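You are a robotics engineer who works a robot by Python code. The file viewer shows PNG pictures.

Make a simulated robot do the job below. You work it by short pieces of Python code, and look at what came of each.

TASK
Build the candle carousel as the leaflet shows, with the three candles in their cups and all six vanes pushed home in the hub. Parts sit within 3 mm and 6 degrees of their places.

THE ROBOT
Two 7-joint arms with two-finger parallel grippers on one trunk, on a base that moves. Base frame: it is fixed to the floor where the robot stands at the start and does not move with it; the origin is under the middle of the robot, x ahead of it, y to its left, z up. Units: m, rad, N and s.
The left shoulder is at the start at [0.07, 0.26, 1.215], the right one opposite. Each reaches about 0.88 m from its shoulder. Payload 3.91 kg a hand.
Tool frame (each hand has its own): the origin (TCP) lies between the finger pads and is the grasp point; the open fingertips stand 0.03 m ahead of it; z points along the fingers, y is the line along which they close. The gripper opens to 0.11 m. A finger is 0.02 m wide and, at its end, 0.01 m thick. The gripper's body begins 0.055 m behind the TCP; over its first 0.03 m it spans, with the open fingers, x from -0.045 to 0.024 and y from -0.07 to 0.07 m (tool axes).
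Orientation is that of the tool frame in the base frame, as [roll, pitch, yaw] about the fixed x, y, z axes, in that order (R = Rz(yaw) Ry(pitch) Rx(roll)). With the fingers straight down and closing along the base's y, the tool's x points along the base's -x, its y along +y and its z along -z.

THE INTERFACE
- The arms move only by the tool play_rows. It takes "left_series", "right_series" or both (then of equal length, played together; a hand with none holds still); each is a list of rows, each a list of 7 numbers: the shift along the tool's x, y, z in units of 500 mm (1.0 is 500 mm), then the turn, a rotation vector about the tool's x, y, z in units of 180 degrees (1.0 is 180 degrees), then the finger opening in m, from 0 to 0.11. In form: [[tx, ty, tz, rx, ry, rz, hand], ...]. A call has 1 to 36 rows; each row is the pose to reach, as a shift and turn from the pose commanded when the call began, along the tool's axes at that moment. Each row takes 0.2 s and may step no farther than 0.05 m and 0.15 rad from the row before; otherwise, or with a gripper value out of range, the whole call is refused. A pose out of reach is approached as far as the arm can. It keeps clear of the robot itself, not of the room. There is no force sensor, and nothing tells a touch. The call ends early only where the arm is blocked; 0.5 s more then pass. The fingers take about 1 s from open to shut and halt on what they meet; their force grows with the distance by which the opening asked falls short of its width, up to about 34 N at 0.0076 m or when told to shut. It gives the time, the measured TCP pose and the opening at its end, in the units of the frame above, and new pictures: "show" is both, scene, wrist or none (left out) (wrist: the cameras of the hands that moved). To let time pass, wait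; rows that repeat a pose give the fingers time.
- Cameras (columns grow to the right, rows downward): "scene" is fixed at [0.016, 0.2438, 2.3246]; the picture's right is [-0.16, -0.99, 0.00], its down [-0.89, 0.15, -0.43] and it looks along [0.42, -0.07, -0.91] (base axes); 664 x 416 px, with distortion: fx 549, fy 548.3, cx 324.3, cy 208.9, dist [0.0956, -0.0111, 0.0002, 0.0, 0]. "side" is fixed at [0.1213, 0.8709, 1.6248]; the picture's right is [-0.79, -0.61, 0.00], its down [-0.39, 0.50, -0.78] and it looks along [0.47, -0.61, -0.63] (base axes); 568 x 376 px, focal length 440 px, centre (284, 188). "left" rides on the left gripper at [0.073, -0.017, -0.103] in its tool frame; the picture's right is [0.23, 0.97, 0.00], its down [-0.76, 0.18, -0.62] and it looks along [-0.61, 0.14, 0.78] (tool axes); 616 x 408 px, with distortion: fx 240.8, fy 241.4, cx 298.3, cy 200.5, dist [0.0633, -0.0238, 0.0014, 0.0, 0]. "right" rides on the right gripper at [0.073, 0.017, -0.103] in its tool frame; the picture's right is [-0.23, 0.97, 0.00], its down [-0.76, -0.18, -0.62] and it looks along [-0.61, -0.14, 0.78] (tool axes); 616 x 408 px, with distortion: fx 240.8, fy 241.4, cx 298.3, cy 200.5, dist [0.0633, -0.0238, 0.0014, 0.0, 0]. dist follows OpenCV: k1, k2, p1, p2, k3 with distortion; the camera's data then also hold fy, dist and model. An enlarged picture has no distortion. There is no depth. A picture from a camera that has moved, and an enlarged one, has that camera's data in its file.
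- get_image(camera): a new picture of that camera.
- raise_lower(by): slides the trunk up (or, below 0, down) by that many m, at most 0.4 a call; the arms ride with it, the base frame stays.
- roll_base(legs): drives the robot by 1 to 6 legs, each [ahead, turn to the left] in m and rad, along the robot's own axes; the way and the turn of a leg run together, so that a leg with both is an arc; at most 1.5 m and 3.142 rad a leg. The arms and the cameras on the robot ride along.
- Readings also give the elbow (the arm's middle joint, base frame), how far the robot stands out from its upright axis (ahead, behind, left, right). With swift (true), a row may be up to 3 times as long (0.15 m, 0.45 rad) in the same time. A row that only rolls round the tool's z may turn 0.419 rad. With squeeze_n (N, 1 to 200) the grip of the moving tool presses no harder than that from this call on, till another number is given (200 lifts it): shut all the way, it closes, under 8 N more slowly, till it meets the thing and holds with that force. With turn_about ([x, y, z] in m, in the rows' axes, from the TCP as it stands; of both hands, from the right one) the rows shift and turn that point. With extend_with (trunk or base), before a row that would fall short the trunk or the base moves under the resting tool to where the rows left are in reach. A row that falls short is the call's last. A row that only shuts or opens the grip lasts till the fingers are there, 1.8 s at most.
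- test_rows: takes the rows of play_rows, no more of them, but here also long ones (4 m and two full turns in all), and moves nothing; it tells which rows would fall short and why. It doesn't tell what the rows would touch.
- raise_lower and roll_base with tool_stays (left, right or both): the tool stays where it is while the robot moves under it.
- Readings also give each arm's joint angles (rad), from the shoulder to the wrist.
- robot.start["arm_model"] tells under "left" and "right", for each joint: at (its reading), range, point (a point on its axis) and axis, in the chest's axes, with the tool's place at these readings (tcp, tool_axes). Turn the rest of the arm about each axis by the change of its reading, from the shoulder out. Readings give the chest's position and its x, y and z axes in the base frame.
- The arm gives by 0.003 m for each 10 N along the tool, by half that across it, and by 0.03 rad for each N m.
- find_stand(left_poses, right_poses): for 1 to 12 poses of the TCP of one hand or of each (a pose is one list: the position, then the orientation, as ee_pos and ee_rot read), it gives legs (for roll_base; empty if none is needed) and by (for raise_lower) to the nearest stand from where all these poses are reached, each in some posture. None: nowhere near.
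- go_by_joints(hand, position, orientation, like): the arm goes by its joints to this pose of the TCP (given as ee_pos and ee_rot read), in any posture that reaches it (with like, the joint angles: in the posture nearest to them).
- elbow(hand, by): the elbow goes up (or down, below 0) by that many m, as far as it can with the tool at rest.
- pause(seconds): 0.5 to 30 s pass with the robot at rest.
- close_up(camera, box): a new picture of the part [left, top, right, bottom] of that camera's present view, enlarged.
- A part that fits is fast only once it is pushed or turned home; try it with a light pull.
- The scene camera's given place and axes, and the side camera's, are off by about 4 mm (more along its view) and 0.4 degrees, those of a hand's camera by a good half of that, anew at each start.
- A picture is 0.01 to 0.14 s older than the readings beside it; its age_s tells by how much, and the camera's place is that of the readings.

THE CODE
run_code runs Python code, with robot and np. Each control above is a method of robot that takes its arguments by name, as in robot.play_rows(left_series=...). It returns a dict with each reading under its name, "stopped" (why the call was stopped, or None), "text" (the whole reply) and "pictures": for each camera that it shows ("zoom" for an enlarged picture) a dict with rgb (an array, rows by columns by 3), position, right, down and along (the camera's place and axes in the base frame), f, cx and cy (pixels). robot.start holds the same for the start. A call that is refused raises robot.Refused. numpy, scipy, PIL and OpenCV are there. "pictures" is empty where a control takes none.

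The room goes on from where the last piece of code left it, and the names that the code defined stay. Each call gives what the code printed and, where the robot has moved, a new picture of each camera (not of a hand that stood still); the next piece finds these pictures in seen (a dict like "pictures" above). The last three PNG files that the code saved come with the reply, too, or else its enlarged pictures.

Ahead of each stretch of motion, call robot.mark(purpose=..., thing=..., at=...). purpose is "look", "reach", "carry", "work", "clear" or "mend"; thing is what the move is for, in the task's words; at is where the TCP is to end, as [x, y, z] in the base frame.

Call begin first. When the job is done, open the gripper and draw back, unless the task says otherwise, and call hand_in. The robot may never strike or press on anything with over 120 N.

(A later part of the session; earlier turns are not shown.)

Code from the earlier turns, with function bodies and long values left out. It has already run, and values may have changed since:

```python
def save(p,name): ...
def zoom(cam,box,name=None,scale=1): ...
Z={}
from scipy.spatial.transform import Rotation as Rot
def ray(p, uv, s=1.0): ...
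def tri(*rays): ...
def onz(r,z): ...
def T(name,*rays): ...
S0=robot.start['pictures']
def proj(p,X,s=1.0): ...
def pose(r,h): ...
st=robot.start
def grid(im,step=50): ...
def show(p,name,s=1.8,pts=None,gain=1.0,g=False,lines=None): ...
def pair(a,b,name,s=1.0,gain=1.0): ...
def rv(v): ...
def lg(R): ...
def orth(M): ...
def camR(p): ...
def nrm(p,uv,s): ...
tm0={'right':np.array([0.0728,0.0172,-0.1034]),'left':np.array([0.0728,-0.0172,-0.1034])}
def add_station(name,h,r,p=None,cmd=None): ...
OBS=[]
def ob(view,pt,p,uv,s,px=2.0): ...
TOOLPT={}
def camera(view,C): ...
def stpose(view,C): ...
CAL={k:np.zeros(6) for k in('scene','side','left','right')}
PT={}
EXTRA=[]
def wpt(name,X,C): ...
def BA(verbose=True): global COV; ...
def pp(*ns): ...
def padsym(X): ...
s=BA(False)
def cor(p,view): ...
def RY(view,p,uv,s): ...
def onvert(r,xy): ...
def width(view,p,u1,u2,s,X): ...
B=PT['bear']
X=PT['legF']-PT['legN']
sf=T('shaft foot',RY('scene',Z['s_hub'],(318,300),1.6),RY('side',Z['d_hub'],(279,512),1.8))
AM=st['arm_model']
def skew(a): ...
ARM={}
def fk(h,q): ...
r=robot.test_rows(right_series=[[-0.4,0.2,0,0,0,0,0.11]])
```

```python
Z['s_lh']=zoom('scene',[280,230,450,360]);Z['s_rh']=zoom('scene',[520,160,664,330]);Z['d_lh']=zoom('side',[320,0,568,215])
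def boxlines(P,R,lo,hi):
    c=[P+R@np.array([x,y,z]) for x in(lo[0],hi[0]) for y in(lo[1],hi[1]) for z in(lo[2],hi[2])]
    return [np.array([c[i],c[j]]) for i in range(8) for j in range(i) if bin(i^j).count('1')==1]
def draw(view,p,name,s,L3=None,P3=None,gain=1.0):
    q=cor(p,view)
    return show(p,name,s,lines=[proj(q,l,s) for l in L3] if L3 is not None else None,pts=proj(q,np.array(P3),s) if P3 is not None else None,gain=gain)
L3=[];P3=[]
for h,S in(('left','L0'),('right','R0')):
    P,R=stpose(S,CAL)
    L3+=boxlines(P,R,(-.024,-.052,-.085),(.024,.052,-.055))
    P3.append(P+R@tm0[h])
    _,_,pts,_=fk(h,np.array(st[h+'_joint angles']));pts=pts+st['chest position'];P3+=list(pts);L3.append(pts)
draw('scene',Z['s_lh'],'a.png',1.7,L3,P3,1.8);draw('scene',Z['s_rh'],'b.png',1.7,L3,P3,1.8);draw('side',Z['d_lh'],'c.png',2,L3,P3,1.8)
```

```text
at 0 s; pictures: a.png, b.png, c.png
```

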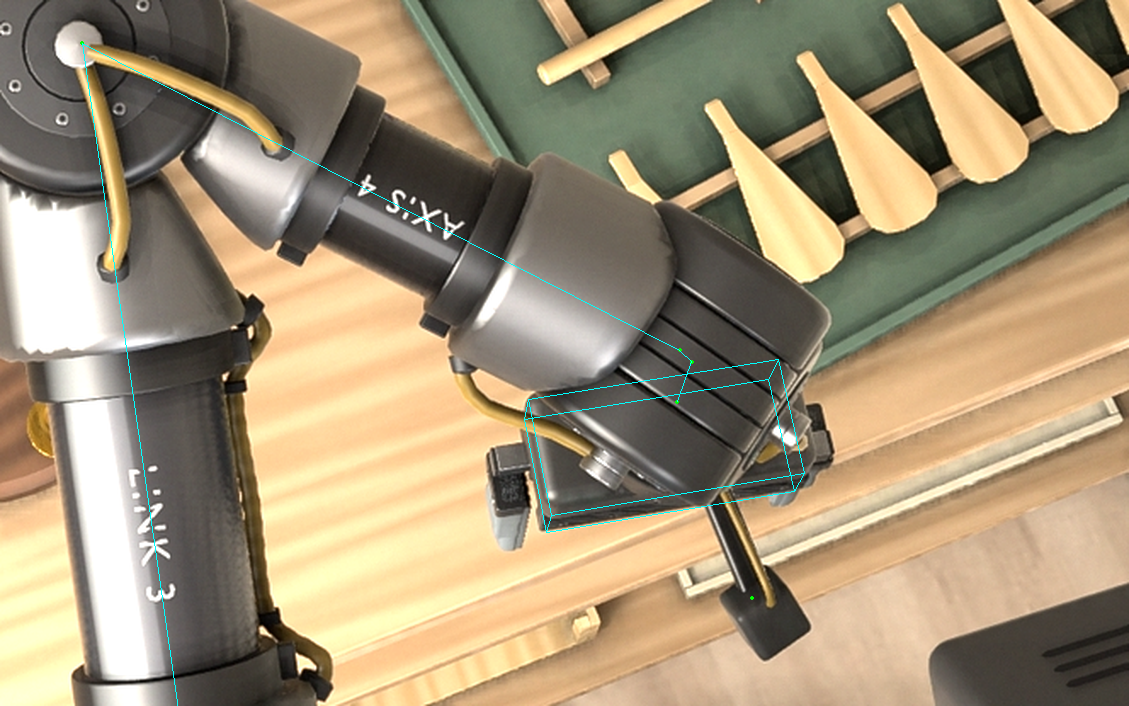

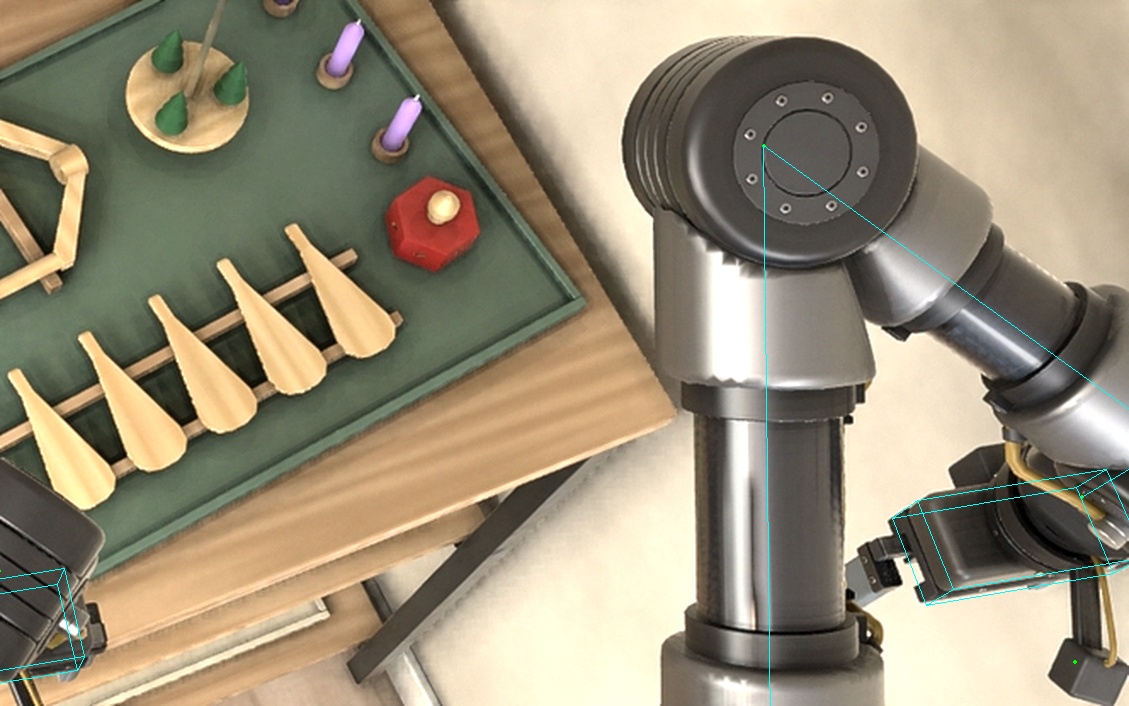

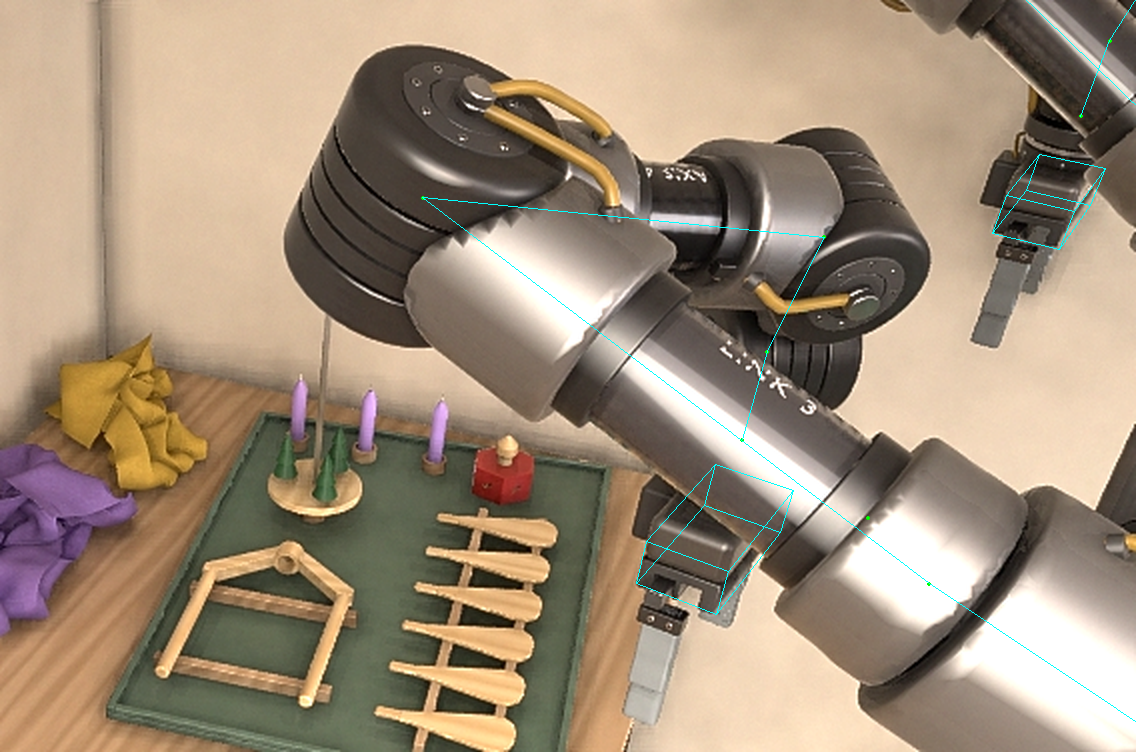

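```python
D=np.radians
def ori(psi,th,rho=0):
    psi,th=D(psi),D(th)
    z=np.array([np.sin(th)*np.cos(psi),np.sin(th)*np.sin(psi),-np.cos(th)]);x=np.array([np.cos(th)*np.cos(psi),np.cos(th)*np.sin(psi),np.sin(th)])
    return np.stack([x,np.cross(z,x),z],1)@rv([0,0,D(rho)])
def Rz(a): return rv([0,0,D(a)])
def hv(a): return np.array([np.cos(D(a)),np.sin(D(a)),0.])
UP=np.array([0,0,1.])
def chest(head,z=1.215,xy=(0,0)): return np.array([xy[0],xy[1],z]),Rz(head)
def wfk(h,q,ch):
    P,R,pts,axs=fk(h,q);return ch[0]+ch[1]@P,ch[1]@R,ch[0]+pts@ch[1].T,axs@ch[1].T
def rlog(R):
    w=np.array([R[2,1]-R[1,2],R[0,2]-R[2,0],R[1,0]-R[0,1]])/2;s=np.linalg.norm(w);c=(np.trace(R)-1)/2
    if s<1e-6: return w if c>0 else lg(R)
    return w*np.arctan2(s,c)/s
def ik(h,P,R,ch,q,fix=None,it=60,cen=0.0):
    q=np.array(q,float);m=ARM[h];mid=(m['lo']+m['hi'])/2;hr=(m['hi']-m['lo'])/2
    for k in range(it):
        p,r,pts,axs=wfk(h,q,ch);e=np.r_[P-p,0.25*rlog(R@r.T)]
        if np.linalg.norm(e)<2e-4 and (cen==0 or k>3): break
        J=np.r_[np.cross(axs,p-pts).T,0.25*axs.T]
        if fix is not None: J[:,fix]=0
        n=np.linalg.norm(e);e=e*min(1,0.08/max(n,1e-9))
        for rep in range(2):
            Ji=J.T@np.linalg.inv(J@J.T+1e-4*np.eye(6));dq=Ji@e
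            if cen and k<3:
                g=-((q-mid)/hr)**5*cen;dq+=g-Ji@(J@g)
            bad=((q+dq<m['lo']+.02)&(dq<0))|((q+dq>m['hi']-.02)&(dq>0))
            if not bad.any() or rep: break
            J[:,bad]=0
        q=np.clip(q+dq,m['lo']+.02,m['hi']-.02)
    p,r,_,_=wfk(h,q,ch)
    return q,np.linalg.norm(np.r_[P-p,0.25*rlog(R@r.T)])
def margin(h,q): m=ARM[h];return np.minimum(q-m['lo'],m['hi']-q)
def gpts(h,w):
    # points on the outline of the hand, tool frame
    G=[]
    for x in(-.024,0,.024):
        for y in np.linspace(-.052,.052,7):
            for z in(-.055,-.08,-.11): G.append((x,y,z,0.001))
    for y in(-.02,0,.02):
        for z in(-.07,-.09,-.115): G.append((-.045,y,z,0.001))
    s=1 if h=='right' else -1
    G+=[(.08,s*.019,-.111,.02),(.06,s*.014,-.115,.008),(.04,s*.01,-.12,.008),(0,0,-.135,.034)]
    for sg in(-1,1):
        for x in(-.012,.012):
            for z in(-.05,-.04): G.append((x,sg*(w/2+.016),z,.001))
    return np.array(G)
def fpts(w):
    F=[]
    for sg in(-1,1):
        for x in(-.01,0,.01):
            for z in np.linspace(-.035,.027,7):
                for t in(0,.010 if z>.005 else .015): F.append((x,sg*(w/2+t),z,0.0))
    return np.array(F)
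def spheres(h,q,ch,w=0.04):
    P,R,pts,axs=wfk(h,q,ch);S=[]
    for t in np.linspace(0,1,7): S.append(np.r_[pts[1]+t*(pts[3]-pts[1]),.052])
    for t in(-.02,.02): S.append(np.r_[pts[3]+t*axs[3],.062])
    for t in np.linspace(0,1,6): S.append(np.r_[pts[3]+t*(pts[4]-pts[3]),.045])
    for t in(-.02,.02): S.append(np.r_[pts[4]+t*axs[4],.048])
    for t in(-.015,.015): S.append(np.r_[pts[5]+t*axs[5],.043])
    S.append(np.r_[(pts[4]+pts[5])/2,.04])
    G=gpts(h,w);return np.r_[np.array(S),np.c_[P+G[:,:3]@R.T,G[:,3]]]
tu=hv(11.7);tv=hv(101.7)
C0=np.array([0.5201,0.3636,0.]);AH=116.8
def carousel(stage=4):
    c=C0;a=hv(AH);K=[(c+UP*.83,c+UP*1.066,.003),(c+UP*.86,c+UP*.88,.042)]
    if stage>=3:
        for s in(-1,1): K+=[(c+s*.06*a+UP*.82,c+s*.06*a+UP*.975,.006),(c+s*.06*a+UP*.975,c+UP*1.01,.008)]
        K+=[(c+UP*1.005,c+UP*1.015,.012)]
    return K
def segd(X,a,b):
    d=b-a;t=np.clip((X-a)@d/max(d@d,1e-12),0,1);return np.linalg.norm(X-a-t[:,None]*d,axis=1)
LA=np.array([0.7139,0.3045,0.8]);LB=np.array([0.6319,0.7087,0.8]);LC=np.array([0.8641,0.3318,1.0636])
def rectd(X,o,e1,e2):
    a=np.clip((X-o)@e1/(e1@e1),0,1);b=np.clip((X-o)@e2/(e2@e2),0,1);return np.linalg.norm(X-o-a[:,None]*e1-b[:,None]*e2,axis=1)
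def clear(S,K=()):
    X,r=S[:,:3],S[:,3];out={}
    out['wall']=(X@tv+0.593-r).min()
    out['table']=(np.hypot(np.maximum(0.337-X@tu,0),np.maximum(X[:,2]-0.812,0))-r).min()
    out['leaf']=(rectd(X,LA,LB-LA,LC-LA)-r).min()
    if len(K): out['obj']=min((segd(X,a,b)-r-k).min() for a,b,k in K)
    return out
rng=np.random.default_rng(0)
def postures(h,P,R,ch,K=(),j3s=np.arange(-2.4,2.41,0.4),w=0.04):
    out=[];m=ARM[h]
    for j3 in j3s:
        best=None
        for tr in range(5):
            q=m['lo']+(m['hi']-m['lo'])*(0.15+0.7*rng.random(7));q[2]=j3
            q,e=ik(h,P,R,ch,q,fix=2,it=40)
            if e<5e-4:
                c=clear(spheres(h,q,ch,w),K);best=(j3,q,margin(h,q).min(),c);break
        if best: out.append(best)
    return out
def summ(name,h,P,R,ch,K=(),w=0.04):
    o=postures(h,np.array(P,float),R,ch,K,w=w)
    print('%-9s'%name,' '.join('%.1f:%.2f/%d'%(j3,mg,1000*min(c.values())) for j3,q,mg,c in o))
    return o
cupA=PT['cupA'].copy();cupB=np.array([0.6037,0.336,0.8345]);cupC=np.array([0.4421,0.3234,0.8345])
import time;t0=time.time()
for head in(0,30,45,60):
    ch=chest(head);print('--- head',head)
    summ('shaftpk','right',(0.7387,-0.2055,0.98),ori(0,60),ch)
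    summ('shaftpl','right',C0+UP*0.995,ori(60,60),ch)
    summ('archpk','right',(0.625,-0.06,0.835),ori(109.5,30),ch)
    summ('archpl','right',(0.547,0.31,0.95),ori(26.8,60),ch)
    summ('c1','right',(0.822,-0.305,0.875),ori(0,35),ch)
    summ('cupA','right',cupA+UP*.055,ori(135,35),ch,carousel())
    summ('cupB','right',cupB+UP*.055,ori(125,35),ch,carousel())
    summ('cupC','right',cupC+UP*.055,ori(60,35),ch,carousel())
print(time.time()-t0)
```

```text
--- head 0
shaftpk   -2.4:0.17/71 -2.0:0.57/32 -1.6:0.90/20 -1.2:0.91/19 -0.8:0.86/46 -0.4:0.36/85 -0.0:0.19/74
shaftpl   
archpk    -2.4:0.17/50 -2.0:0.42/50
archpl    
c1        -2.4:0.17/78 -2.0:0.41/78 -1.6:0.27/78 -1.2:0.24/71 -0.8:0.35/62 -0.4:0.48/69 0.4:0.32/78 0.8:0.28/78 1.2:0.28/78 1.6:0.23/78 2.0:0.34/78 2.4:0.17/78
cupA      
cupB      
cupC      
--- head 30
shaftpk   -2.4:0.17/-3 -2.0:0.45/-10 -1.6:0.45/-12 -1.2:0.45/-13 -0.8:0.46/-15 -0.4:0.46/-13 -0.0:0.28/81 0.4:0.19/14 0.8:0.24/54 1.2:0.12/143 1.6:0.11/163 2.0:0.22/163 2.4:0.17/163
shaftpl   -2.4:0.17/178 -2.0:0.55/178 -1.6:0.64/178 -1.2:0.62/167 -0.8:0.49/86
archpk    -2.4:0.17/50 -2.0:0.57/50 -1.6:0.54/50 -1.2:0.32/50 -0.8:0.10/50 2.4:0.17/50
archpl    -2.4:0.09/133 -2.0:0.10/133 -1.6:0.45/123 -1.2:0.05/132 -0.8:0.10/55
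c1        -2.4:0.17/23 -2.0:0.57/14 -1.6:0.75/11 -1.2:0.67/11 -0.8:0.58/10 -0.4:0.48/16 -0.0:0.38/36 0.4:0.35/40 0.8:0.60/78 1.2:0.34/78 1.6:0.42/78 2.0:0.57/78 2.4:0.17/78
cupA      
cupB      -2.4:0.17/17
cupC      -2.4:0.17/46 -2.0:0.39/46 -1.6:0.32/46 -1.2:0.07/46 -0.4:0.14/32
--- head 45
shaftpk   -2.0:0.33/-3 -1.6:0.32/3 -1.2:0.32/19 -0.8:0.33/83 0.8:0.33/13 1.2:0.33/34 1.6:0.32/84 2.0:0.07/163
shaftpl   -2.4:0.17/178 -2.0:0.53/178 -1.6:0.54/178 -1.2:0.55/178 -0.8:0.50/114 -0.4:0.55/44
archpk    -2.4:0.17/50 -2.0:0.57/50 -1.6:0.61/50 -1.2:0.59/50 -0.4:0.41/50 -0.0:0.08/50 0.4:0.03/50
archpl    -2.4:0.02/133 -2.0:0.22/133 -1.6:0.27/133 -1.2:0.28/116 -0.8:0.24/73 -0.4:0.05/40
c1        -2.4:0.09/42 -2.0:0.57/22 -1.6:0.90/25 -1.2:0.89/29 -0.8:0.84/38 0.8:0.28/40 1.2:0.18/51 1.6:0.23/78 2.0:0.51/78 2.4:0.17/78
cupA      -2.4:0.17/7 0.8:0.15/-10
cupB      -2.4:0.17/17 -2.0:0.57/17 -1.6:0.49/17 -1.2:0.21/17 2.4:0.14/17
cupC      -2.4:0.17/46 -2.0:0.44/46 -1.6:0.14/46 -1.2:0.04/46 -0.4:0.12/-5 -0.0:0.11/30
--- head 60
shaftpk   -2.0:0.17/35 -1.6:0.32/163 1.2:0.02/47 1.6:0.31/47 2.0:0.30/152 2.4:0.17/162
shaftpl   -2.4:0.17/178 -2.0:0.29/178 -1.6:0.29/178 -1.2:0.19/178 -0.4:0.29/-1 -0.0:0.07/-14
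archpk    -2.0:0.56/50 -1.6:0.63/50 -1.2:0.63/50
archpl    -2.4:0.12/133 -2.0:0.15/133 -1.6:0.16/133 -1.2:0.16/133 -0.8:0.15/85 -0.4:0.13/32
c1        -2.0:0.38/57 -1.6:0.68/78 -1.2:0.22/78 1.2:0.14/57 1.6:0.08/45 2.0:0.57/78
cupA      -2.4:0.17/7 -2.0:0.57/7 -1.6:0.50/7 -1.2:0.23/7 -0.8:0.02/7 0.8:0.03/-23 2.4:0.14/7
cupB      -2.4:0.17/17 -2.0:0.57/17 -1.6:0.60/17 -1.2:0.37/17 -0.8:0.13/17 2.4:0.17/17
cupC      -2.4:0.17/46 -2.0:0.22/46
36.66559815406799
at 0 s; pictures: none, as the robot has not moved
```

```python
def sweep(h,P,R,ch,K=(),w=0.04,j3s=None):
    sg=1 if h=='right' else -1
    j3s=np.arange(-2.4,0.01,0.3) if j3s is None else j3s
    out=[];m=ARM[h];q=None
    for j3 in j3s:
        seeds=([q] if q is not None else [])+[np.array([a,b,j3,c,0,0,d]) for a,b,c in((1.4,.5,1.3),(0.6,.9,1.6)) for d in(-1.2,1.2)]
        for s0 in seeds:
            s0=s0.copy();s0[2]=j3
            qq,e=ik(h,np.array(P,float),R,ch,s0,fix=2,it=45)
            if e<5e-4:
                q=qq;out.append((j3,q,margin(h,q).min(),clear(spheres(h,q,ch,w),K)));break
    return out
def sw(name,h,P,R,ch,K=(),w=0.04,**k):
    o=sweep(h,P,R,ch,K,w,**k);print('%-8s'%name,' '.join('%.1f:%.2f/%d'%(j3,mg,1000*min(c.values())) for j3,q,mg,c in o));return o
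VH=19.3
def vane_pose(tip,psi,roll,th=45,g=0.085):
    # tool pose for a vane whose tab tip is at tip, pointing along heading psi, rolled by roll
    a=hv(psi);Rv=rv(-a*D(roll));return np.array(tip)-a*g,Rv@ori(psi,th)
for head in(15,30,45):
    ch=chest(head);print('--- head',head)
    sw('V1','right',*vane_pose(PT['V1']+UP*.01,VH,0),ch)
    sw('V6','right',*vane_pose(PT['V6']+UP*.01,VH,0),ch)
    for psi in(45,65,85,105):
        sw('ins%d'%psi,'right',*vane_pose(C0+UP*1.06-hv(psi)*.02,psi,30),ch)
    sw('hub','right',(0.618,-0.355,0.86),ori(0,20),ch)
    for psi in(0,90,180,270):
        sw('hold%d'%psi,'left',C0+UP*1.095,ori(psi,0),ch)
```

```text
--- head 15
V1       -2.4:0.17/-77 -2.1:0.40/-81 -1.8:0.40/-82 -1.5:0.40/-82 -1.2:0.40/-82 -0.9:0.40/-82 -0.6:0.40/-78 -0.3:0.41/-67 -0.0:0.41/-34
V6       -2.4:0.17/36 -2.1:0.28/36 -1.8:0.28/36 -1.5:0.28/36 -1.2:0.28/36 -0.9:0.29/36 -0.6:0.20/36
ins45    -1.2:0.05/144
ins65    -2.1:0.07/240 -1.8:0.19/240 -1.5:0.07/175 -1.2:0.23/115
ins85    -2.4:0.17/239 -2.1:0.37/239 -1.8:0.47/239 -1.5:0.48/239 -1.2:0.26/239 -0.9:0.03/199
ins105   -2.4:0.17/240 -2.1:0.47/239 -1.8:0.58/239 -1.5:0.60/239 -1.2:0.50/239 -0.9:0.28/211 -0.6:0.07/177
hub      -2.4:0.17/-48 -2.1:0.47/-56 -1.8:0.47/-58 -1.5:0.37/-58 -1.2:0.27/-59 -0.9:0.15/-56 -0.0:0.09/26
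hold0    -2.4:0.17/266 -2.1:0.15/266
hold90   -2.4:0.17/280 -2.1:0.15/280
hold180  -2.4:0.17/294 -2.1:0.15/294
hold270  -2.4:0.17/280 -2.1:0.15/280
--- head 30
V1       -2.4:0.17/-62 -2.1:0.31/-60 -1.8:0.31/-59 -1.5:0.32/-58 -1.2:0.32/-56 -0.9:0.32/-55 -0.6:0.32/-51
V6       -2.4:0.12/36 -2.1:0.12/36 -1.8:0.12/36 -1.5:0.12/36 -1.2:0.12/36 -0.9:0.12/36 -0.6:0.11/36 -0.3:0.11/36
ins45    
ins65    -2.4:0.10/239 -2.1:0.27/240 -1.5:0.03/186 -0.3:0.05/58
ins85    -2.4:0.17/239 -2.1:0.44/239 -1.8:0.45/239 -1.5:0.26/239 -0.9:0.18/80 -0.6:0.23/47 -0.3:0.11/43
ins105   -2.4:0.17/239 -2.1:0.47/239 -1.8:0.61/239 -1.5:0.62/239 -1.2:0.47/239 -0.9:0.24/214 -0.3:0.03/86
hub      -2.4:0.17/-55 -2.1:0.47/-55 -1.8:0.56/-55 -1.5:0.57/-54 -1.2:0.57/-54 -0.9:0.57/-52 -0.6:0.56/-50
hold0    -2.4:0.17/266 -2.1:0.02/266
hold90   -2.4:0.17/280 -2.1:0.02/280
hold180  -2.4:0.17/294 -2.1:0.02/294
hold270  -2.4:0.17/280 -2.1:0.02/280
--- head 45
V1       -2.4:0.17/8 -2.1:0.27/15 -1.8:0.23/20 -1.5:0.19/25 -1.2:0.15/29 -0.9:0.09/36
V6       
ins45    -2.4:0.04/239
ins65    -2.4:0.17/239
ins85    -2.4:0.17/240 -2.1:0.18/239 -1.8:0.18/239 -1.2:0.12/140 -0.9:0.11/89 -0.6:0.11/45 -0.3:0.10/20 -0.0:0.10/21
ins105   -2.4:0.17/239 -2.1:0.34/239 -1.8:0.35/239 -1.5:0.35/239 -1.2:0.36/239 -0.9:0.25/237
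hub      -1.8:0.52/-13 -1.5:0.51/21 -1.2:0.51/59
hold0    
hold90   
hold180  
hold270
at 0 s; pictures: none, as the robot has not moved
```

```python
def bfk(h,Q):
    m=ARM[h];N=len(Q);R=np.tile(np.eye(3),(N,1,1));t=np.zeros((N,3));pts=np.empty((N,7,3));axs=np.empty((N,7,3))
    for i in range(7):
        pts[:,i]=R@m['pt'][i]+t;axs[:,i]=R@m['ax'][i];d=Q[:,i]-m['q0'][i];K=m['K'][i]
        Ri=np.eye(3)+np.sin(d)[:,None,None]*K+(1-np.cos(d))[:,None,None]*(K@K)
        t=t+np.einsum('nij,nj->ni',R,m['pt'][i]-Ri@m['pt'][i]);R=R@Ri
    return R@m['tcp']+t,R@m['R'],pts,axs
def bik(h,P,R,Q,fix=2,it=35):
    m=ARM[h];Q=Q.copy()
    for k in range(it):
        p,r,pts,axs=bfk(h,Q);e=np.c_[P-p,0.25*Rot.from_matrix(R@r.transpose(0,2,1)).as_rotvec()]
        n=np.linalg.norm(e,axis=1);e=e*np.minimum(1,0.1/np.maximum(n,1e-9))[:,None]
        J=np.concatenate([np.cross(axs,p[:,None]-pts),0.25*axs],2).transpose(0,2,1).copy()
        if fix is not None: J[:,:,fix]=0
        dq=np.einsum('nij,ni->nj',J,np.linalg.solve(J@J.transpose(0,2,1)+(2e-3 if k<12 else 5e-5)*np.eye(6),e[:,:,None])[:,:,0])
        Q=np.clip(Q+dq,m['lo'],m['hi'])
    return Q,n
J3=np.array([-2.25,-2.0,-1.7,-1.4,-1.1,-0.8])
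def evalstands(stands,poses):
    res=np.full((len(stands),len(poses)),-9.);QQ={}
    for j,(nm,h,P,R,K) in enumerate(poses):
        Ps=[];Rs=[];Q=[];idx=[]
        for i,ch in enumerate(stands):
            for j3 in J3:
                for d in(-1.3,1.3):
                    Ps.append(ch[1].T@(np.array(P)-ch[0]));Rs.append(ch[1].T@R);Q.append([1.2,.6,j3,1.4,0,0,d]);idx.append(i)
        Q,n=bik(h,np.array(Ps),np.array(Rs),np.array(Q));idx=np.array(idx)
        m=ARM[h];mg=np.minimum(Q-m['lo'],m['hi']-Q);mg[:,3]=np.minimum(mg[:,3],Q[:,3]-0.25);mg=mg.min(1)
        _,_,pts,axs=bfk(h,Q);co=np.array([stands[i][0] for i in idx]);cr=np.array([stands[i][1] for i in idx])
        W=np.einsum('nij,nkj->nki',cr,pts)+co[:,None]
        cl=np.minimum(W[:,3]@tv+0.593-0.07,W[:,4]@tv+0.593-0.06)
        cl=np.minimum(cl,np.hypot(np.maximum(0.337-W[:,3]@tu,0),np.maximum(W[:,3,2]-0.9,0))-0.07)
        for a,b,k in K:
            for t in(0,.33,.66,1): cl=np.minimum(cl,segd(W[:,3]*(1-t)+W[:,4]*t,a,b)-k-0.055)
        sc=np.where(n<1e-3,np.minimum(mg,cl*6),-1)
        for i in range(len(stands)):
            s=np.where(idx==i)[0];b=s[np.argmax(sc[s])];res[i,j]=sc[b];QQ[i,j]=Q[b]
    return res,QQ
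ph1=[('shaftpk','right',(0.7387,-0.2055,0.98),ori(-10,55),()),('shaftpl','right',C0+UP*.995,ori(55,55),()),
('archpk','right',(0.625,-0.06,0.835),ori(109.5,30),()),('archpl','right',(0.547,0.31,0.95),ori(26.8,60),()),
('c1','right',(0.822,-0.305,0.875),ori(-15,40),()),('c3','right',(0.69,-0.351,0.875),ori(-15,40),()),
('cupA','right',cupA+UP*.055,ori(128,40),carousel()),('cupB','right',cupB+UP*.055,ori(120,40),carousel()),('cupC','right',cupC+UP*.055,ori(70,40),carousel()),
('hubpk','right',(0.618,-0.355,0.86),ori(-15,35),()),('hubpl','right',C0+UP*1.12,ori(70,35),carousel())]
ph2=[('V1','right',*vane_pose(PT['V1']+UP*.01,VH,0),()),('V6','right',*vane_pose(PT['V6']+UP*.01,VH,0),()),('ins','right',*vane_pose(C0+UP*1.06-hv(95)*.02,95,30),()),('hold','left',C0+UP*1.095,ori(0,0),())]
keys=[(v,hd,z) for v in(0,.08,.16,.24) for hd in(0,10,20,30,40,50) for z in(1.15,1.215,1.3,1.38)]
stands=[chest(hd,z,(tv*v)[:2]) for v,hd,z in keys]
t0=time.time();res,QQ=evalstands(stands,ph1+ph2);print(time.time()-t0)
print([p[0] for p in ph1+ph2])
n1=len(ph1)
for nm,sl in(('ph1',slice(0,n1)),('ph2',slice(n1,None)),('all',slice(None))):
    print(nm)
    for i in np.argsort(-res[:,sl].min(1))[:7]: print(keys[i],res[i].round(2))
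```

```text
8.238128185272217
['shaftpk', 'shaftpl', 'archpk', 'archpl', 'c1', 'c3', 'cupA', 'cupB', 'cupC', 'hubpk', 'hubpl', 'V1', 'V6', 'ins', 'hold']
ph1
(0.08, 50, 1.3) [ 0.56  0.39  0.49  0.36  0.77  0.58  0.42  0.73  0.42  0.57  0.4   0.24  0.14  0.12 -1.  ]
(0.08, 50, 1.38) [ 0.74  0.55  0.57  0.45  0.69  0.58  0.33  0.62  0.62  0.57  0.45  0.43  0.38  0.25 -1.  ]
(0.08, 40, 1.215) [ 0.47  0.44  0.47  0.33  0.53  0.58  0.34  0.67  0.39  0.52  0.57  0.43 -1.    0.18 -1.  ]
(0, 50, 1.3) [ 0.44  0.59  0.57  0.37  0.46  0.51  0.32  0.77  0.6   0.49  0.55  0.24  0.19  0.24 -1.  ]
(0.16, 40, 1.3) [ 0.74  0.38  0.32  0.45  0.63  0.65  0.35  0.58  0.41  0.64  0.4   0.44  0.31  0.18 -1.  ]
(0.08, 40, 1.3) [ 0.5   0.54  0.46  0.45  0.69  0.54  0.31  0.63  0.56  0.51  0.57  0.44  0.26  0.26 -1.  ]
(0.16, 30, 1.215) [ 0.64  0.43  0.32  0.42  0.74  0.63  0.3   0.58  0.38  0.64  0.57  0.6   0.07  0.25 -1.  ]
ph2
(0.08, 0, 1.38) [ 0.79  0.13 -1.    0.12 -1.    0.57 -1.   -1.    0.17  0.48 -1.    0.43  0.87  0.44  0.32]
(0.16, 0, 1.3) [ 0.94  0.37 -1.    0.38 -1.    0.64 -1.   -1.    0.41  0.57  0.22  0.59  0.59  0.65  0.32]
(0.16, 0, 1.38) [ 0.81  0.35 -1.    0.34 -1.    0.28 -1.   -1.    0.38  0.65  0.22  0.67  0.85  0.6   0.32]
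(0.16, 0, 1.215) [ 0.8   0.36  0.11  0.37 -1.    0.61 -1.   -1.    0.41  0.49  0.21  0.43  0.38  0.65  0.32]
(0.16, 10, 1.3) [ 0.83  0.58  0.32  0.58 -1.    0.61 -1.   -1.    0.61  0.54  0.46  0.45  0.49  0.66  0.32]
(0.16, 10, 1.38) [ 1.    0.56 -1.    0.53 -1.    0.6  -1.   -1.    0.59  0.63  0.46  0.66  0.75  0.65  0.32]
(0.24, 0, 1.38) [ 0.59  0.54 -1.    0.54 -1.   -1.   -1.   -1.    0.57  0.23  0.42  0.57  0.88  0.57  0.32]
all
(0.16, 20, 1.215) [0.63 0.61 0.32 0.32 0.57 0.5  0.13 0.55 0.54 0.41 0.57 0.39 0.15 0.42 0.22]
(0.08, 30, 1.215) [0.32 0.61 0.49 0.41 0.51 0.15 0.21 0.57 0.56 0.22 0.57 0.26 0.06 0.36 0.1 ]
(0, 0, 1.15) [ 0.45 -1.    0.54 -1.    0.47 -0.02 -1.   -1.   -1.   -0.18 -1.   -0.39  0.34  0.24  0.07]
(0, 0, 1.215) [ 0.43 -1.    0.42 -1.    0.39  0.01 -1.   -1.   -1.   -0.14 -1.   -0.29  0.32  0.24  0.17]
(0, 10, 1.15) [ 0.33  0.13  0.57  0.11  0.34 -0.18 -1.   -1.    0.17 -0.31 -1.   -0.54  0.21  0.45  0.17]
(0, 10, 1.215) [ 0.32  0.15  0.57  0.15  0.4  -0.14 -1.   -1.    0.18 -0.28 -1.   -0.47  0.32  0.46  0.27]
(0, 0, 1.3) [ 0.58 -1.    0.26 -1.   -1.    0.12 -1.   -1.   -1.   -0.04 -1.   -0.1   0.57  0.25  0.27]
at 0 s; pictures: none, as the robot has not moved
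```

```python
ch=chest(40,1.30,(tv*0.14)[:2])
q0=np.array(st['right_joint angles']);P0,R0_,_,_=wfk('right',q0,ch);print(P0)
SH=np.array([0.7388,-0.2057,0])
KT=[(SH+UP*.85,SH+UP*1.053,.003)]
for G in((0.55,-0.16,1.12),(0.60,-0.17,1.11),(0.52,-0.15,1.16)):
  for j3,q,mg,c in sweep('right',G,ori(-10,45),ch,KT,j3s=[-1.8,-1.3,-0.8,-0.4]):
    tr=[wfk('right',q0+(q-q0)*t,ch) for t in np.linspace(0,1,21)];Pp=np.array([x[0] for x in tr])
    cl=[clear(spheres('right',q0+(q-q0)*t,ch,0.11),KT) for t in np.linspace(0,1,21)]
    print(G,q.round(2),'dev %.2f'%segd(Pp,P0,np.array(G)).max(),'zmin %.2f zmax %.2f'%(Pp[:,2].min(),Pp[:,2].max()),{k:round(min(c[k] for c in cl),3) for k in cl[0]})
```

```text
[ 0.4798 -0.0589  1.167 ]
(0.6, -0.17, 1.11) [ 1.25  1.95 -1.3   2.44 -1.29 -0.71 -0.26] dev 0.60 zmin 1.11 zmax 1.70 {'wall': np.float64(0.104), 'table': np.float64(0.315), 'leaf': np.float64(0.436), 'obj': np.float64(0.182)}
at 0 s; pictures: none, as the robot has not moved
```

```python
from scipy.optimize import minimize
GS=SH+UP*0.975;RS=ori(-15,45)
Gpre=GS-RS[:,2]*0.10
o=sweep('right',Gpre,RS,ch,KT,j3s=[-2.1,-1.8,-1.5,-1.2,-0.9,-0.6]);print(Gpre)
for j3,q,mg,c in o: print(q.round(2),round(mg,2),{k:round(v,3) for k,v in c.items()},wfk('right',q,ch)[2][3])
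ts=np.linspace(0,1,13)
def jpath(qs): return [np.array([a+(b-a)*t for t in ts]) for a,b in zip(qs[:-1],qs[1:])]
def cost(qm,qg,vb=False):
    c=0
    for Q in jpath([q0,qm,qg]):
        p,r,pts,axs=bfk('right',Q);p=p@ch[1].T+ch[0];W=pts@ch[1].T+ch[0]
        dev=segd(p,p[0],p[-1]).max();L=np.linalg.norm(np.diff(p,axis=0),axis=1).sum()
        A=np.linalg.norm(Rot.from_matrix(r[1:]@r[:-1].transpose(0,2,1)).as_rotvec(),axis=1).sum()
        sink=min(p[0,2],p[-1,2])-p[:,2].min()
        ds=segd(p,KT[0][0],KT[0][1]).min()
        c+=L+0.08*A+0.04*np.linalg.norm(Q[-1]-Q[0])+20*max(0,dev-0.15)+20*max(0,sink-0.025)+20*max(0,1.03-p[:,2].min())+20*max(0,0.065-ds)+10*max(0,0.96-W[:,3:,2].min())
        if vb: print('L %.2f A %.2f dev %.3f sink %.3f shaft %.3f'%(L,A,dev,sink,ds),'elbow zmin',W[:,3,2].min().round(2),'end',p[-1])
    return c+10*np.maximum(0,0.15-margin('right',qm)).sum()
best=None
for j3,qg,mg,c in o[2:5]:
    for tr in range(4):
        x=np.array([0.8,0.3,0,2.0,0,-0.8,0.5])+rng.normal(0,.4,7)
        s=minimize(cost,x,args=(qg,),method='Powell',options=dict(maxfev=1500))
        if best is None or s.fun<best[0]: best=(s.fun,s.x,qg)
        print(j3,round(s.fun,2),s.x.round(2))
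cost(best[1],best[2],True)
```

```text
[ 0.6705 -0.1874  1.0457]
[ 2.15  1.93 -2.1   2.09 -1.27 -0.86 -0.6 ] 0.2 {'wall': np.float64(0.113), 'table': np.float64(0.25), 'leaf': np.float64(0.487), 'obj': np.float64(0.098)} [ 0.3648 -0.3478  1.2289]
[ 1.62  1.85 -1.8   2.11 -1.05 -0.82 -0.54] 0.41 {'wall': np.float64(0.112), 'table': np.float64(0.25), 'leaf': np.float64(0.487), 'obj': np.float64(0.098)} [ 0.374  -0.3503  1.2892]
[ 1.17  1.84 -1.5   2.11 -0.9  -0.8  -0.5 ] 0.4 {'wall': np.float64(0.113), 'table': np.float64(0.25), 'leaf': np.float64(0.487), 'obj': np.float64(0.098)} [ 0.384  -0.3435  1.3291]
[ 0.71  1.86 -1.2   2.12 -0.75 -0.78 -0.46] 0.4 {'wall': np.float64(0.121), 'table': np.float64(0.25), 'leaf': np.float64(0.487), 'obj': np.float64(0.098)} [ 0.397  -0.3296  1.3679]
[ 0.15  1.96 -0.9   2.12 -0.49 -0.75 -0.38] 0.39 {'wall': np.float64(0.149), 'table': np.float64(0.25), 'leaf': np.float64(0.487), 'obj': np.float64(0.098)} [ 0.4233 -0.2919  1.4236]
-1.5 2.96 [ 0.35  1.8   0.02  1.09  0.38 -1.73  0.26]
-1.5 5.22 [-0.02 -0.25 -0.02  2.36  0.3  -0.87  0.34]
-1.5 3.17 [-1.    0.99  1.16  1.73 -0.38 -1.86  0.58]
-1.5 5.66 [ 0.33 -0.25  0.42  2.23 -0.39 -0.65  0.37]
-1.2 2.85 [ 1.12  0.1   0.66  2.36  1.32 -1.73  0.35]
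-1.2 4.92 [ 0.81 -0.25  0.57  1.65  0.02  0.14  0.66]
-1.2 4.34 [ 0.38 -0.25  0.23  2.33  0.44 -0.87  0.43]
-1.2 4.92 [ 0.35 -0.25  0.44  2.15 -0.12 -0.38  0.42]
-0.9 4.44 [ 0.72  2.11 -0.46  1.48 -0.33 -1.86  0.32]
-0.9 2.24 [ 0.98  0.12  0.85  2.36  1.32 -1.81  0.36]
-0.9 5.54 [ 1.13  2.31 -0.82  1.36  0.6  -0.99  0.21]
-0.9 3.21 [-0.6   1.71  0.05  0.83  0.55 -1.48  0.54]
L 0.44 A 3.49 dev 0.150 sink 0.004 shaft 0.208 elbow zmin 1.11 end [ 0.6966 -0.0214  1.2974]
L 0.81 A 5.50 dev 0.150 sink 0.000 shaft 0.071 elbow zmin 1.1 end [ 0.6704 -0.1873  1.0457]
at 0 s; pictures: none, as the robot has not moved
```

```python
# lower shelves, from both hand cameras' start views
T('shelf2 corner',RY('L0',S0['left'],(76,68),1),RY('R0',S0['right'],(316,96),1))
T('shelf2 corner b',RY('L0',S0['left'],(76,68),1),RY('R0',Z['r_a'],(80,120),1.8))
T('shelf3 corner',RY('L0',S0['left'],(143,52),1),RY('R0',S0['right'],(316,93),1))
keys=[(u,v,hd,z) for u in(0.045,) for v in(.08,.12,.16,.2,.24) for hd in(10,15,20,25,30) for z in(1.215,1.26,1.3,1.34)]
stands=[chest(hd,z,(tv*v+tu*u)[:2]) for u,v,hd,z in keys]
ph1[6]=('cupA','right',cupA+UP*.055,ori(124,42),carousel())
res,QQ=evalstands(stands,ph1+ph2)
print([p[0] for p in ph1+ph2])
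for i in np.argsort(-res.min(1))[:10]: print(keys[i],res[i].round(2))
i=np.argmax(res.min(1))
for j,p in enumerate(ph1+ph2): print(p[0],QQ[i,j].round(2))
```

```text
shelf2 corner [ 0.441  -0.4528  0.4554] [44.1 44.1]
shelf2 corner b [ 0.4861 -0.4614  0.4474] [4.1 4.1]
shelf3 corner [ 0.4866 -0.4548  0.1246] [9.1 9.1]
['shaftpk', 'shaftpl', 'archpk', 'archpl', 'c1', 'c3', 'cupA', 'cupB', 'cupC', 'hubpk', 'hubpl', 'V1', 'V6', 'ins', 'hold']
(0.045, 0.16, 20, 1.3) [0.57 0.57 0.32 0.56 0.63 0.51 0.26 0.57 0.59 0.43 0.57 0.42 0.33 0.33 0.29]
(0.045, 0.2, 20, 1.3) [0.77 0.5  0.32 0.56 0.45 0.63 0.32 0.57 0.51 0.63 0.53 0.65 0.35 0.3  0.26]
(0.045, 0.12, 25, 1.34) [0.47 0.64 0.37 0.54 0.74 0.39 0.25 0.57 0.68 0.32 0.57 0.34 0.37 0.36 0.27]
(0.045, 0.2, 15, 1.26) [0.76 0.52 0.32 0.54 0.46 0.62 0.25 0.57 0.51 0.59 0.57 0.56 0.25 0.34 0.32]
(0.045, 0.16, 25, 1.3) [0.58 0.49 0.32 0.5  0.72 0.55 0.34 0.57 0.51 0.49 0.52 0.5  0.3  0.25 0.23]
(0.045, 0.16, 25, 1.34) [0.63 0.56 0.32 0.32 0.58 0.59 0.31 0.57 0.61 0.54 0.54 0.56 0.44 0.31 0.23]
(0.045, 0.2, 15, 1.3) [0.8  0.57 0.32 0.57 0.3  0.63 0.22 0.52 0.59 0.62 0.57 0.6  0.38 0.38 0.32]
(0.045, 0.2, 20, 1.34) [0.82 0.56 0.32 0.39 0.22 0.65 0.25 0.57 0.61 0.64 0.55 0.69 0.49 0.36 0.26]
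(0.045, 0.2, 20, 1.26) [0.73 0.44 0.32 0.45 0.57 0.62 0.33 0.57 0.43 0.63 0.53 0.62 0.22 0.25 0.25]
(0.045, 0.16, 20, 1.34) [0.62 0.64 0.32 0.48 0.48 0.57 0.21 0.53 0.68 0.49 0.57 0.49 0.47 0.4  0.29]
shaftpk [ 0.48  1.28 -0.8   1.77 -0.33 -0.87 -1.32]
shaftpl [ 1.02  0.4  -1.4   1.95 -0.52 -1.01 -1.53]
archpk [ 1.4   0.92 -2.25  1.29 -0.49  0.56 -2.59]
archpl [ 1.21  0.33 -2.    1.91  0.17 -1.45 -1.4 ]
c1 [ 1.12  1.03 -1.7   0.88 -0.41 -0.21 -1.08]
c3 [ 1.19  1.38 -2.    1.44 -0.2  -0.4  -0.99]
cupA [ 1.37 -0.09 -2.25  0.77 -0.25  0.74 -1.99]
cupB [ 1.36  0.19 -2.    0.94 -0.57  0.63 -2.31]
cupC [ 0.86  0.41 -1.4   1.93 -0.74 -0.87 -1.62]
hubpk [ 1.12  1.49 -2.    1.6  -0.19 -0.43 -1.  ]
hubpl [ 1.96  0.23 -2.    1.9  -0.7  -0.18 -0.78]
V1 [ 0.71  1.48 -2.    1.67  0.51 -0.18 -1.62]
V6 [ 0.35  0.99 -1.7   2.18  1.08 -0.94 -2.46]
ins [ 1.04  0.68 -1.1   2.18 -0.96 -0.63 -2.09]
hold [ 2.07 -0.11 -2.25  1.48 -0.87  0.55 -0.31]
at 0 s; pictures: none, as the robot has not moved
```

```python
ch=chest(20,1.30,(tv*0.18+tu*0.045)[:2]);print(ch[0])
RS=ori(-15,45);Gpre=GS-RS[:,2]*0.10
o=sweep('right',Gpre,RS,ch,KT,j3s=[-1.8,-1.5,-1.2,-0.9,-0.6,-0.3]);print(Gpre)
for j3,q,mg,c in o: print(q.round(2),round(mg,2),{k:round(v,3) for k,v in c.items()},wfk('right',q,ch)[2][3])
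sols=[]
for j3,qg,mg,c in o[1:]:
    for x in([0.9,0.1,0.5,2.0,0.8,-1.5,0.4],[0.6,0.3,0.2,1.6,0.2,-1.5,0.8]):
        s=minimize(cost,np.array(x),args=(qg,),method='Nelder-Mead',options=dict(maxfev=1500,adaptive=True))
        sols.append((s.fun,s.x,qg));print(j3,round(s.fun,2),s.x.round(2))
best=min(sols,key=lambda s:s[0]);cost(best[1],best[2],True)
for Q in jpath([q0,best[1],best[2]]):
    for q in Q[::3]:
        p,r,pts,_=wfk('right',q,ch);print(p,'z',r[:,2].round(2),'x',r[:,0].round(2),'elb',pts[3].round(2),{k:round(float(v),2) for k,v in clear(spheres('right',q,ch,.11),KT).items()})
```

```text
[0.0076 0.1854 1.3   ]
[ 0.6705 -0.1874  1.0457]
[ 1.6   1.4  -1.8   2.02 -1.03 -0.8  -0.52] 0.43 {'wall': np.float64(0.112), 'table': np.float64(0.25), 'leaf': np.float64(0.487), 'obj': np.float64(0.098)} [ 0.3758 -0.3488  1.2962]
[ 1.35  1.41 -1.5   2.01 -1.08 -0.81 -0.53] 0.38 {'wall': np.float64(0.112), 'table': np.float64(0.25), 'leaf': np.float64(0.487), 'obj': np.float64(0.098)} [ 0.3729 -0.3503  1.2821]
[ 1.1   1.4  -1.2   2.01 -1.13 -0.83 -0.55] 0.33 {'wall': np.float64(0.111), 'table': np.float64(0.25), 'leaf': np.float64(0.487), 'obj': np.float64(0.098)} [ 0.3703 -0.3509  1.2678]
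[ 0.85  1.38 -0.9   2.01 -1.19 -0.84 -0.57] 0.27 {'wall': np.float64(0.111), 'table': np.float64(0.25), 'leaf': np.float64(0.487), 'obj': np.float64(0.098)} [ 0.3676 -0.3504  1.251 ]
[ 0.63  1.33 -0.6   2.   -1.27 -0.86 -0.6 ] 0.2 {'wall': np.float64(0.112), 'table': np.float64(0.25), 'leaf': np.float64(0.487), 'obj': np.float64(0.098)} [ 0.3648 -0.3479  1.2282]
[ 0.45  1.24 -0.3   1.99 -1.4  -0.9  -0.64] 0.07 {'wall': np.float64(0.119), 'table': np.float64(0.25), 'leaf': np.float64(0.487), 'obj': np.float64(0.098)} [ 0.3622 -0.3394  1.1931]
-1.5 3.58 [ 1.69  0.02  0.76  1.81  1.32 -1.86  0.79]
-1.5 5.5 [ 0.91 -0.25  0.31  2.36  0.18 -1.52  0.9 ]
-1.2 2.94 [ 1.93  0.45  0.85  1.2   1.31 -1.72 -0.28]
-1.2 4.96 [ 0.77 -0.25  0.28  2.36  0.35 -1.3   0.76]
-0.9 2.49 [ 1.52  0.05  0.96  2.02  1.32 -1.86  0.12]
-0.9 4.86 [ 0.35 -0.25  0.39  2.36 -0.04 -1.06  2.16]
-0.6 2.32 [ 1.2  -0.02  0.89  2.35  1.31 -1.86  0.37]
-0.6 3.89 [ 1.02 -0.25  0.91  2.36 -0.06 -1.44  1.3 ]
-0.3 2.1 [ 1.   -0.01  0.9   2.36  1.32 -1.86  0.18]
-0.3 4.4 [ 0.49 -0.24  0.94  2.36 -0.48 -1.32  2.85]
L 0.43 A 3.60 dev 0.150 sink 0.004 shaft 0.242 elbow zmin 1.11 end [ 0.6471 -0.1607  1.2724]
L 0.67 A 5.50 dev 0.150 sink 0.000 shaft 0.071 elbow zmin 1.09 end [ 0.6705 -0.1874  1.0457]
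[ 0.4181 -0.1726  1.167 ] z [ 0. -0. -1.] x [-0.94 -0.34 -0.  ] elb [0.48 0.06 1.49] {'wall': 0.27, 'table': 0.39, 'leaf': 0.55, 'obj': 0.32}
[ 0.4763 -0.2735  1.178 ] z [ 0.25 -0.5  -0.83] x [-0.65 -0.72  0.24] elb [0.51 0.07 1.4 ] {'wall': 0.2, 'table': 0.36, 'leaf': 0.47, 'obj': 0.29}
[ 0.5437 -0.3159  1.2333] z [ 0.55 -0.72 -0.41] x [-0.18 -0.59  0.79] elb [0.53 0.07 1.3 ] {'wall': 0.19, 'table': 0.39, 'leaf': 0.42, 'obj': 0.27}
[ 0.6125 -0.2717  1.279 ] z [ 0.86 -0.51 -0.03] x [0.12 0.14 0.98] elb [0.51 0.07 1.2 ] {'wall': 0.18, 'table': 0.31, 'leaf': 0.39, 'obj': 0.24}
[ 0.6471 -0.1607  1.2724] z [0.99 0.02 0.12] x [-0.09  0.8   0.59] elb [0.48 0.06 1.11] {'wall': 0.26, 'table': 0.22, 'leaf': 0.38, 'obj': 0.21}
[ 0.6471 -0.1607  1.2724] z [0.99 0.02 0.12] x [-0.09  0.8   0.59] elb [0.48 0.06 1.11] {'wall': 0.26, 'table': 0.22, 'leaf': 0.38, 'obj': 0.21}
[ 0.6598 -0.2276  1.3524] z [ 0.97 -0.22 -0.03] x [ 0.15  0.76 -0.63] elb [ 0.48 -0.06  1.09] {'wall': 0.2, 'table': 0.21, 'leaf': 0.43, 'obj': 0.23}
[ 0.7031 -0.1675  1.4114] z [ 0.96 -0.26  0.11] x [-0.03 -0.48 -0.88] elb [ 0.45 -0.17  1.09] {'wall': 0.24, 'table': 0.21, 'leaf': 0.53, 'obj': 0.23}
[ 0.75   -0.0813  1.2786] z [ 0.99 -0.   -0.11] x [ 0.02 -0.96  0.26] elb [ 0.41 -0.27  1.13] {'wall': 0.17, 'table': 0.24, 'leaf': 0.46, 'obj': 0.19}
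[ 0.6705 -0.1874  1.0457] z [ 0.68 -0.18 -0.71] x [ 0.68 -0.18  0.71] elb [ 0.36 -0.34  1.19] {'wall': 0.12, 'table': 0.25, 'leaf': 0.47, 'obj': 0.1}
at 0 s; pictures: none, as the robot has not moved
```

```python
def rows_from(P0,R0,W):
    out=[];prev=np.zeros(3)
    for P,R,w in W:
        v=lg(R0.T@R)
        out.append([*(R0.T@(np.array(P)-P0)/0.5),*(v/np.pi),w])
    return [[float(x) for x in r] for r in out]
Pv,Rv,_,_=wfk('right',q0,ch)
def probe(W,h='right',P=None,R=None):
    r=robot.test_rows(**{h+'_series':rows_from(Pv if P is None else P,Rv if R is None else R,W)});print(r['text'],'\n');return r
car=[(GS,RS,.04),(GS+UP*.08,RS,.0),((0.58,0.1,1.08),ori(20,45),0),(C0+UP*.995,ori(55,45),0)]
def mids(Ra,Rb,n): return [Ra@rv(lg(Ra.T@Rb)*t) for t in np.linspace(0,1,n+1)[1:]]
print('direct ccw');probe([((0.5,-0.18,1.15),ori(260,0),.08),((0.58,-0.18,1.12),ori(320,20),.06),(Gpre,RS,.04)]+car)
print('direct cw');probe([((0.5,-0.18,1.15),ori(130,0),.08),((0.58,-0.18,1.12),ori(50,20),.06),(Gpre,RS,.04)]+car)
print('via forward');probe([((0.55,-0.1,1.15),ori(20,60,180),.08),((0.6,0.05,1.15),ori(30,70,180),.08),((0.6,0.0,1.15),ori(20,70,270),.06),((0.62,-0.1,1.12),ori(0,60,330),.06),(Gpre,RS,.04)]+car)
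print('via forward2');probe([((0.55,-0.1,1.15),ori(20,60,180),.08),((0.6,0.05,1.15),ori(30,70,180),.08),((0.6,0.0,1.15),ori(20,70,90),.06),((0.62,-0.1,1.12),ori(0,60,30),.06),(Gpre,RS,.04)]+car)
```

```text
direct ccw
right hand would fall short: row 7 (row 7: the arm would meet the robot's body; short by 0.284 m and 5.707 rad; another posture of the arm reaches the last pose; with extend_with the robot looks for a place from which the rows are in reach) 

direct cw
right hand would fall short: row 1, 2, 3, 7 (row 1: joint 5, 7 at its end (1 is at the shoulder); short by 0.038 m and 0.541 rad; another posture of the arm reaches the last pose; with extend_with the robot looks for a place from which the rows are in reach) 

via forward
right hand would fall short: row 1, 2, 3, 4, 5, 9 (row 1: joint 1, 4 at its end (1 is at the shoulder); short by 0.104 m and 0.733 rad; another posture of the arm reaches the last pose; with extend_with the robot looks for a place from which the rows are in reach) 

via forward2
right hand would fall short: row 1, 2, 3, 4, 9 (row 1: joint 1, 4 at its end (1 is at the shoulder); short by 0.104 m and 0.733 rad; another posture of the arm reaches the last pose; with extend_with the robot looks for a place from which the rows are in reach)
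at 0 s; pictures: scene, side
```

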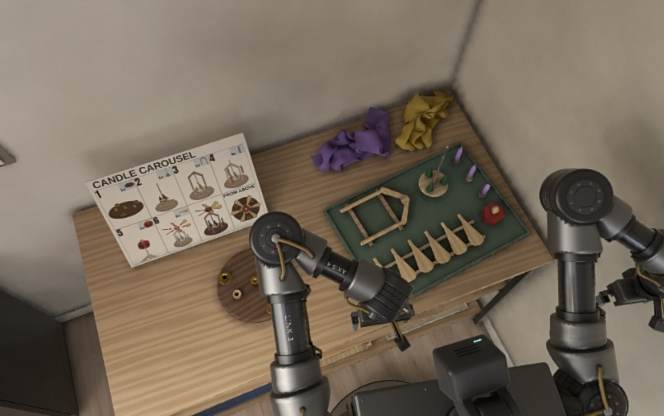

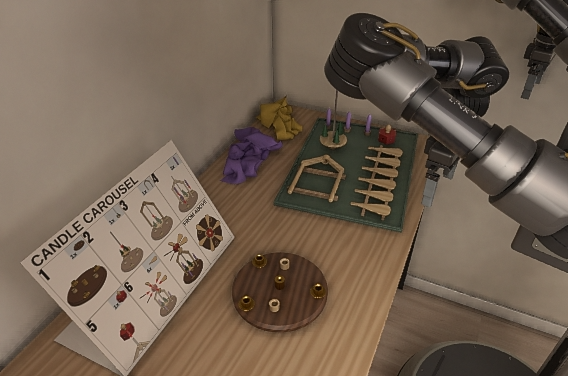

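```python
def rows_from(P0,R0,W):
    out=[];prev=np.zeros(3)
    for P,R,w in W:
        v=lg(R0.T@R);a=np.linalg.norm(v)
        if a>1e-6:
            v2=v*(a-2*np.pi)/a
            if np.linalg.norm(v2-prev)<np.linalg.norm(v-prev): v=v2
        prev=v
        out.append([*(R0.T@(np.array(P)-P0)/0.5),*(v/np.pi),w])
    return [[float(x) for x in r] for r in out]
car=[(GS,RS,.04),(GS+UP*.08,RS,.0),((0.65,-0.05,1.08),ori(0,45),0),((0.58,0.1,1.08),ori(20,45),0),((0.55,0.25,1.05),ori(40,45),0),(C0+UP*.995,ori(55,45),0)]
print('direct ccw');probe([((0.5,-0.18,1.15),ori(260,0),.08),((0.58,-0.18,1.12),ori(320,20),.06),(Gpre,RS,.04)]+car)
for y in(-0.15,0.0,0.1):
  print('via forward',y);probe([((0.55,-0.17,1.08),ori(0,25,190),.08),((0.68,y,1.08),ori(10,60,180),.08),((0.68,y,1.08),ori(10,60,240),.06),((0.67,-0.1,1.08),ori(0,55,300),.06),(Gpre,RS,.04)]+car)
```

```text
direct ccw
right hand would fall short: row 7, 8, 9 (row 7: the arm would meet the robot's body; short by 0.008 m and 0.017 rad; another posture of the arm reaches the last pose; with extend_with the robot looks for a place from which the rows are in reach) 

via forward -0.15
right hand would fall short: row 3, 4, 5, 6, 7, 8, 9, 10, 11 (row 3: joint 3, 7 at its end (1 is at the shoulder); short by 0.002 m and 0.157 rad; another posture of the arm reaches the last pose; with extend_with the robot looks for a place from which the rows are in reach) 

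via forward 0.0
right hand would fall short: row 3, 4, 5, 6, 7, 8, 9, 10, 11 (row 3: joint 3, 7 at its end (1 is at the shoulder); short by 0.0 m and 0.89 rad; another posture of the arm reaches the last pose; with extend_with the robot looks for a place from which the rows are in reach) 

via forward 0.1
right hand would fall short: row 2, 3, 4, 5, 6, 7, 8, 9, 10, 11 (row 2: joint 5, 7 at its end (1 is at the shoulder); short by 0.133 m and 0.297 rad; another posture of the arm reaches the last pose; with extend_with the robot looks for a place from which the rows are in reach)
at 0 s; pictures: scene, side
```

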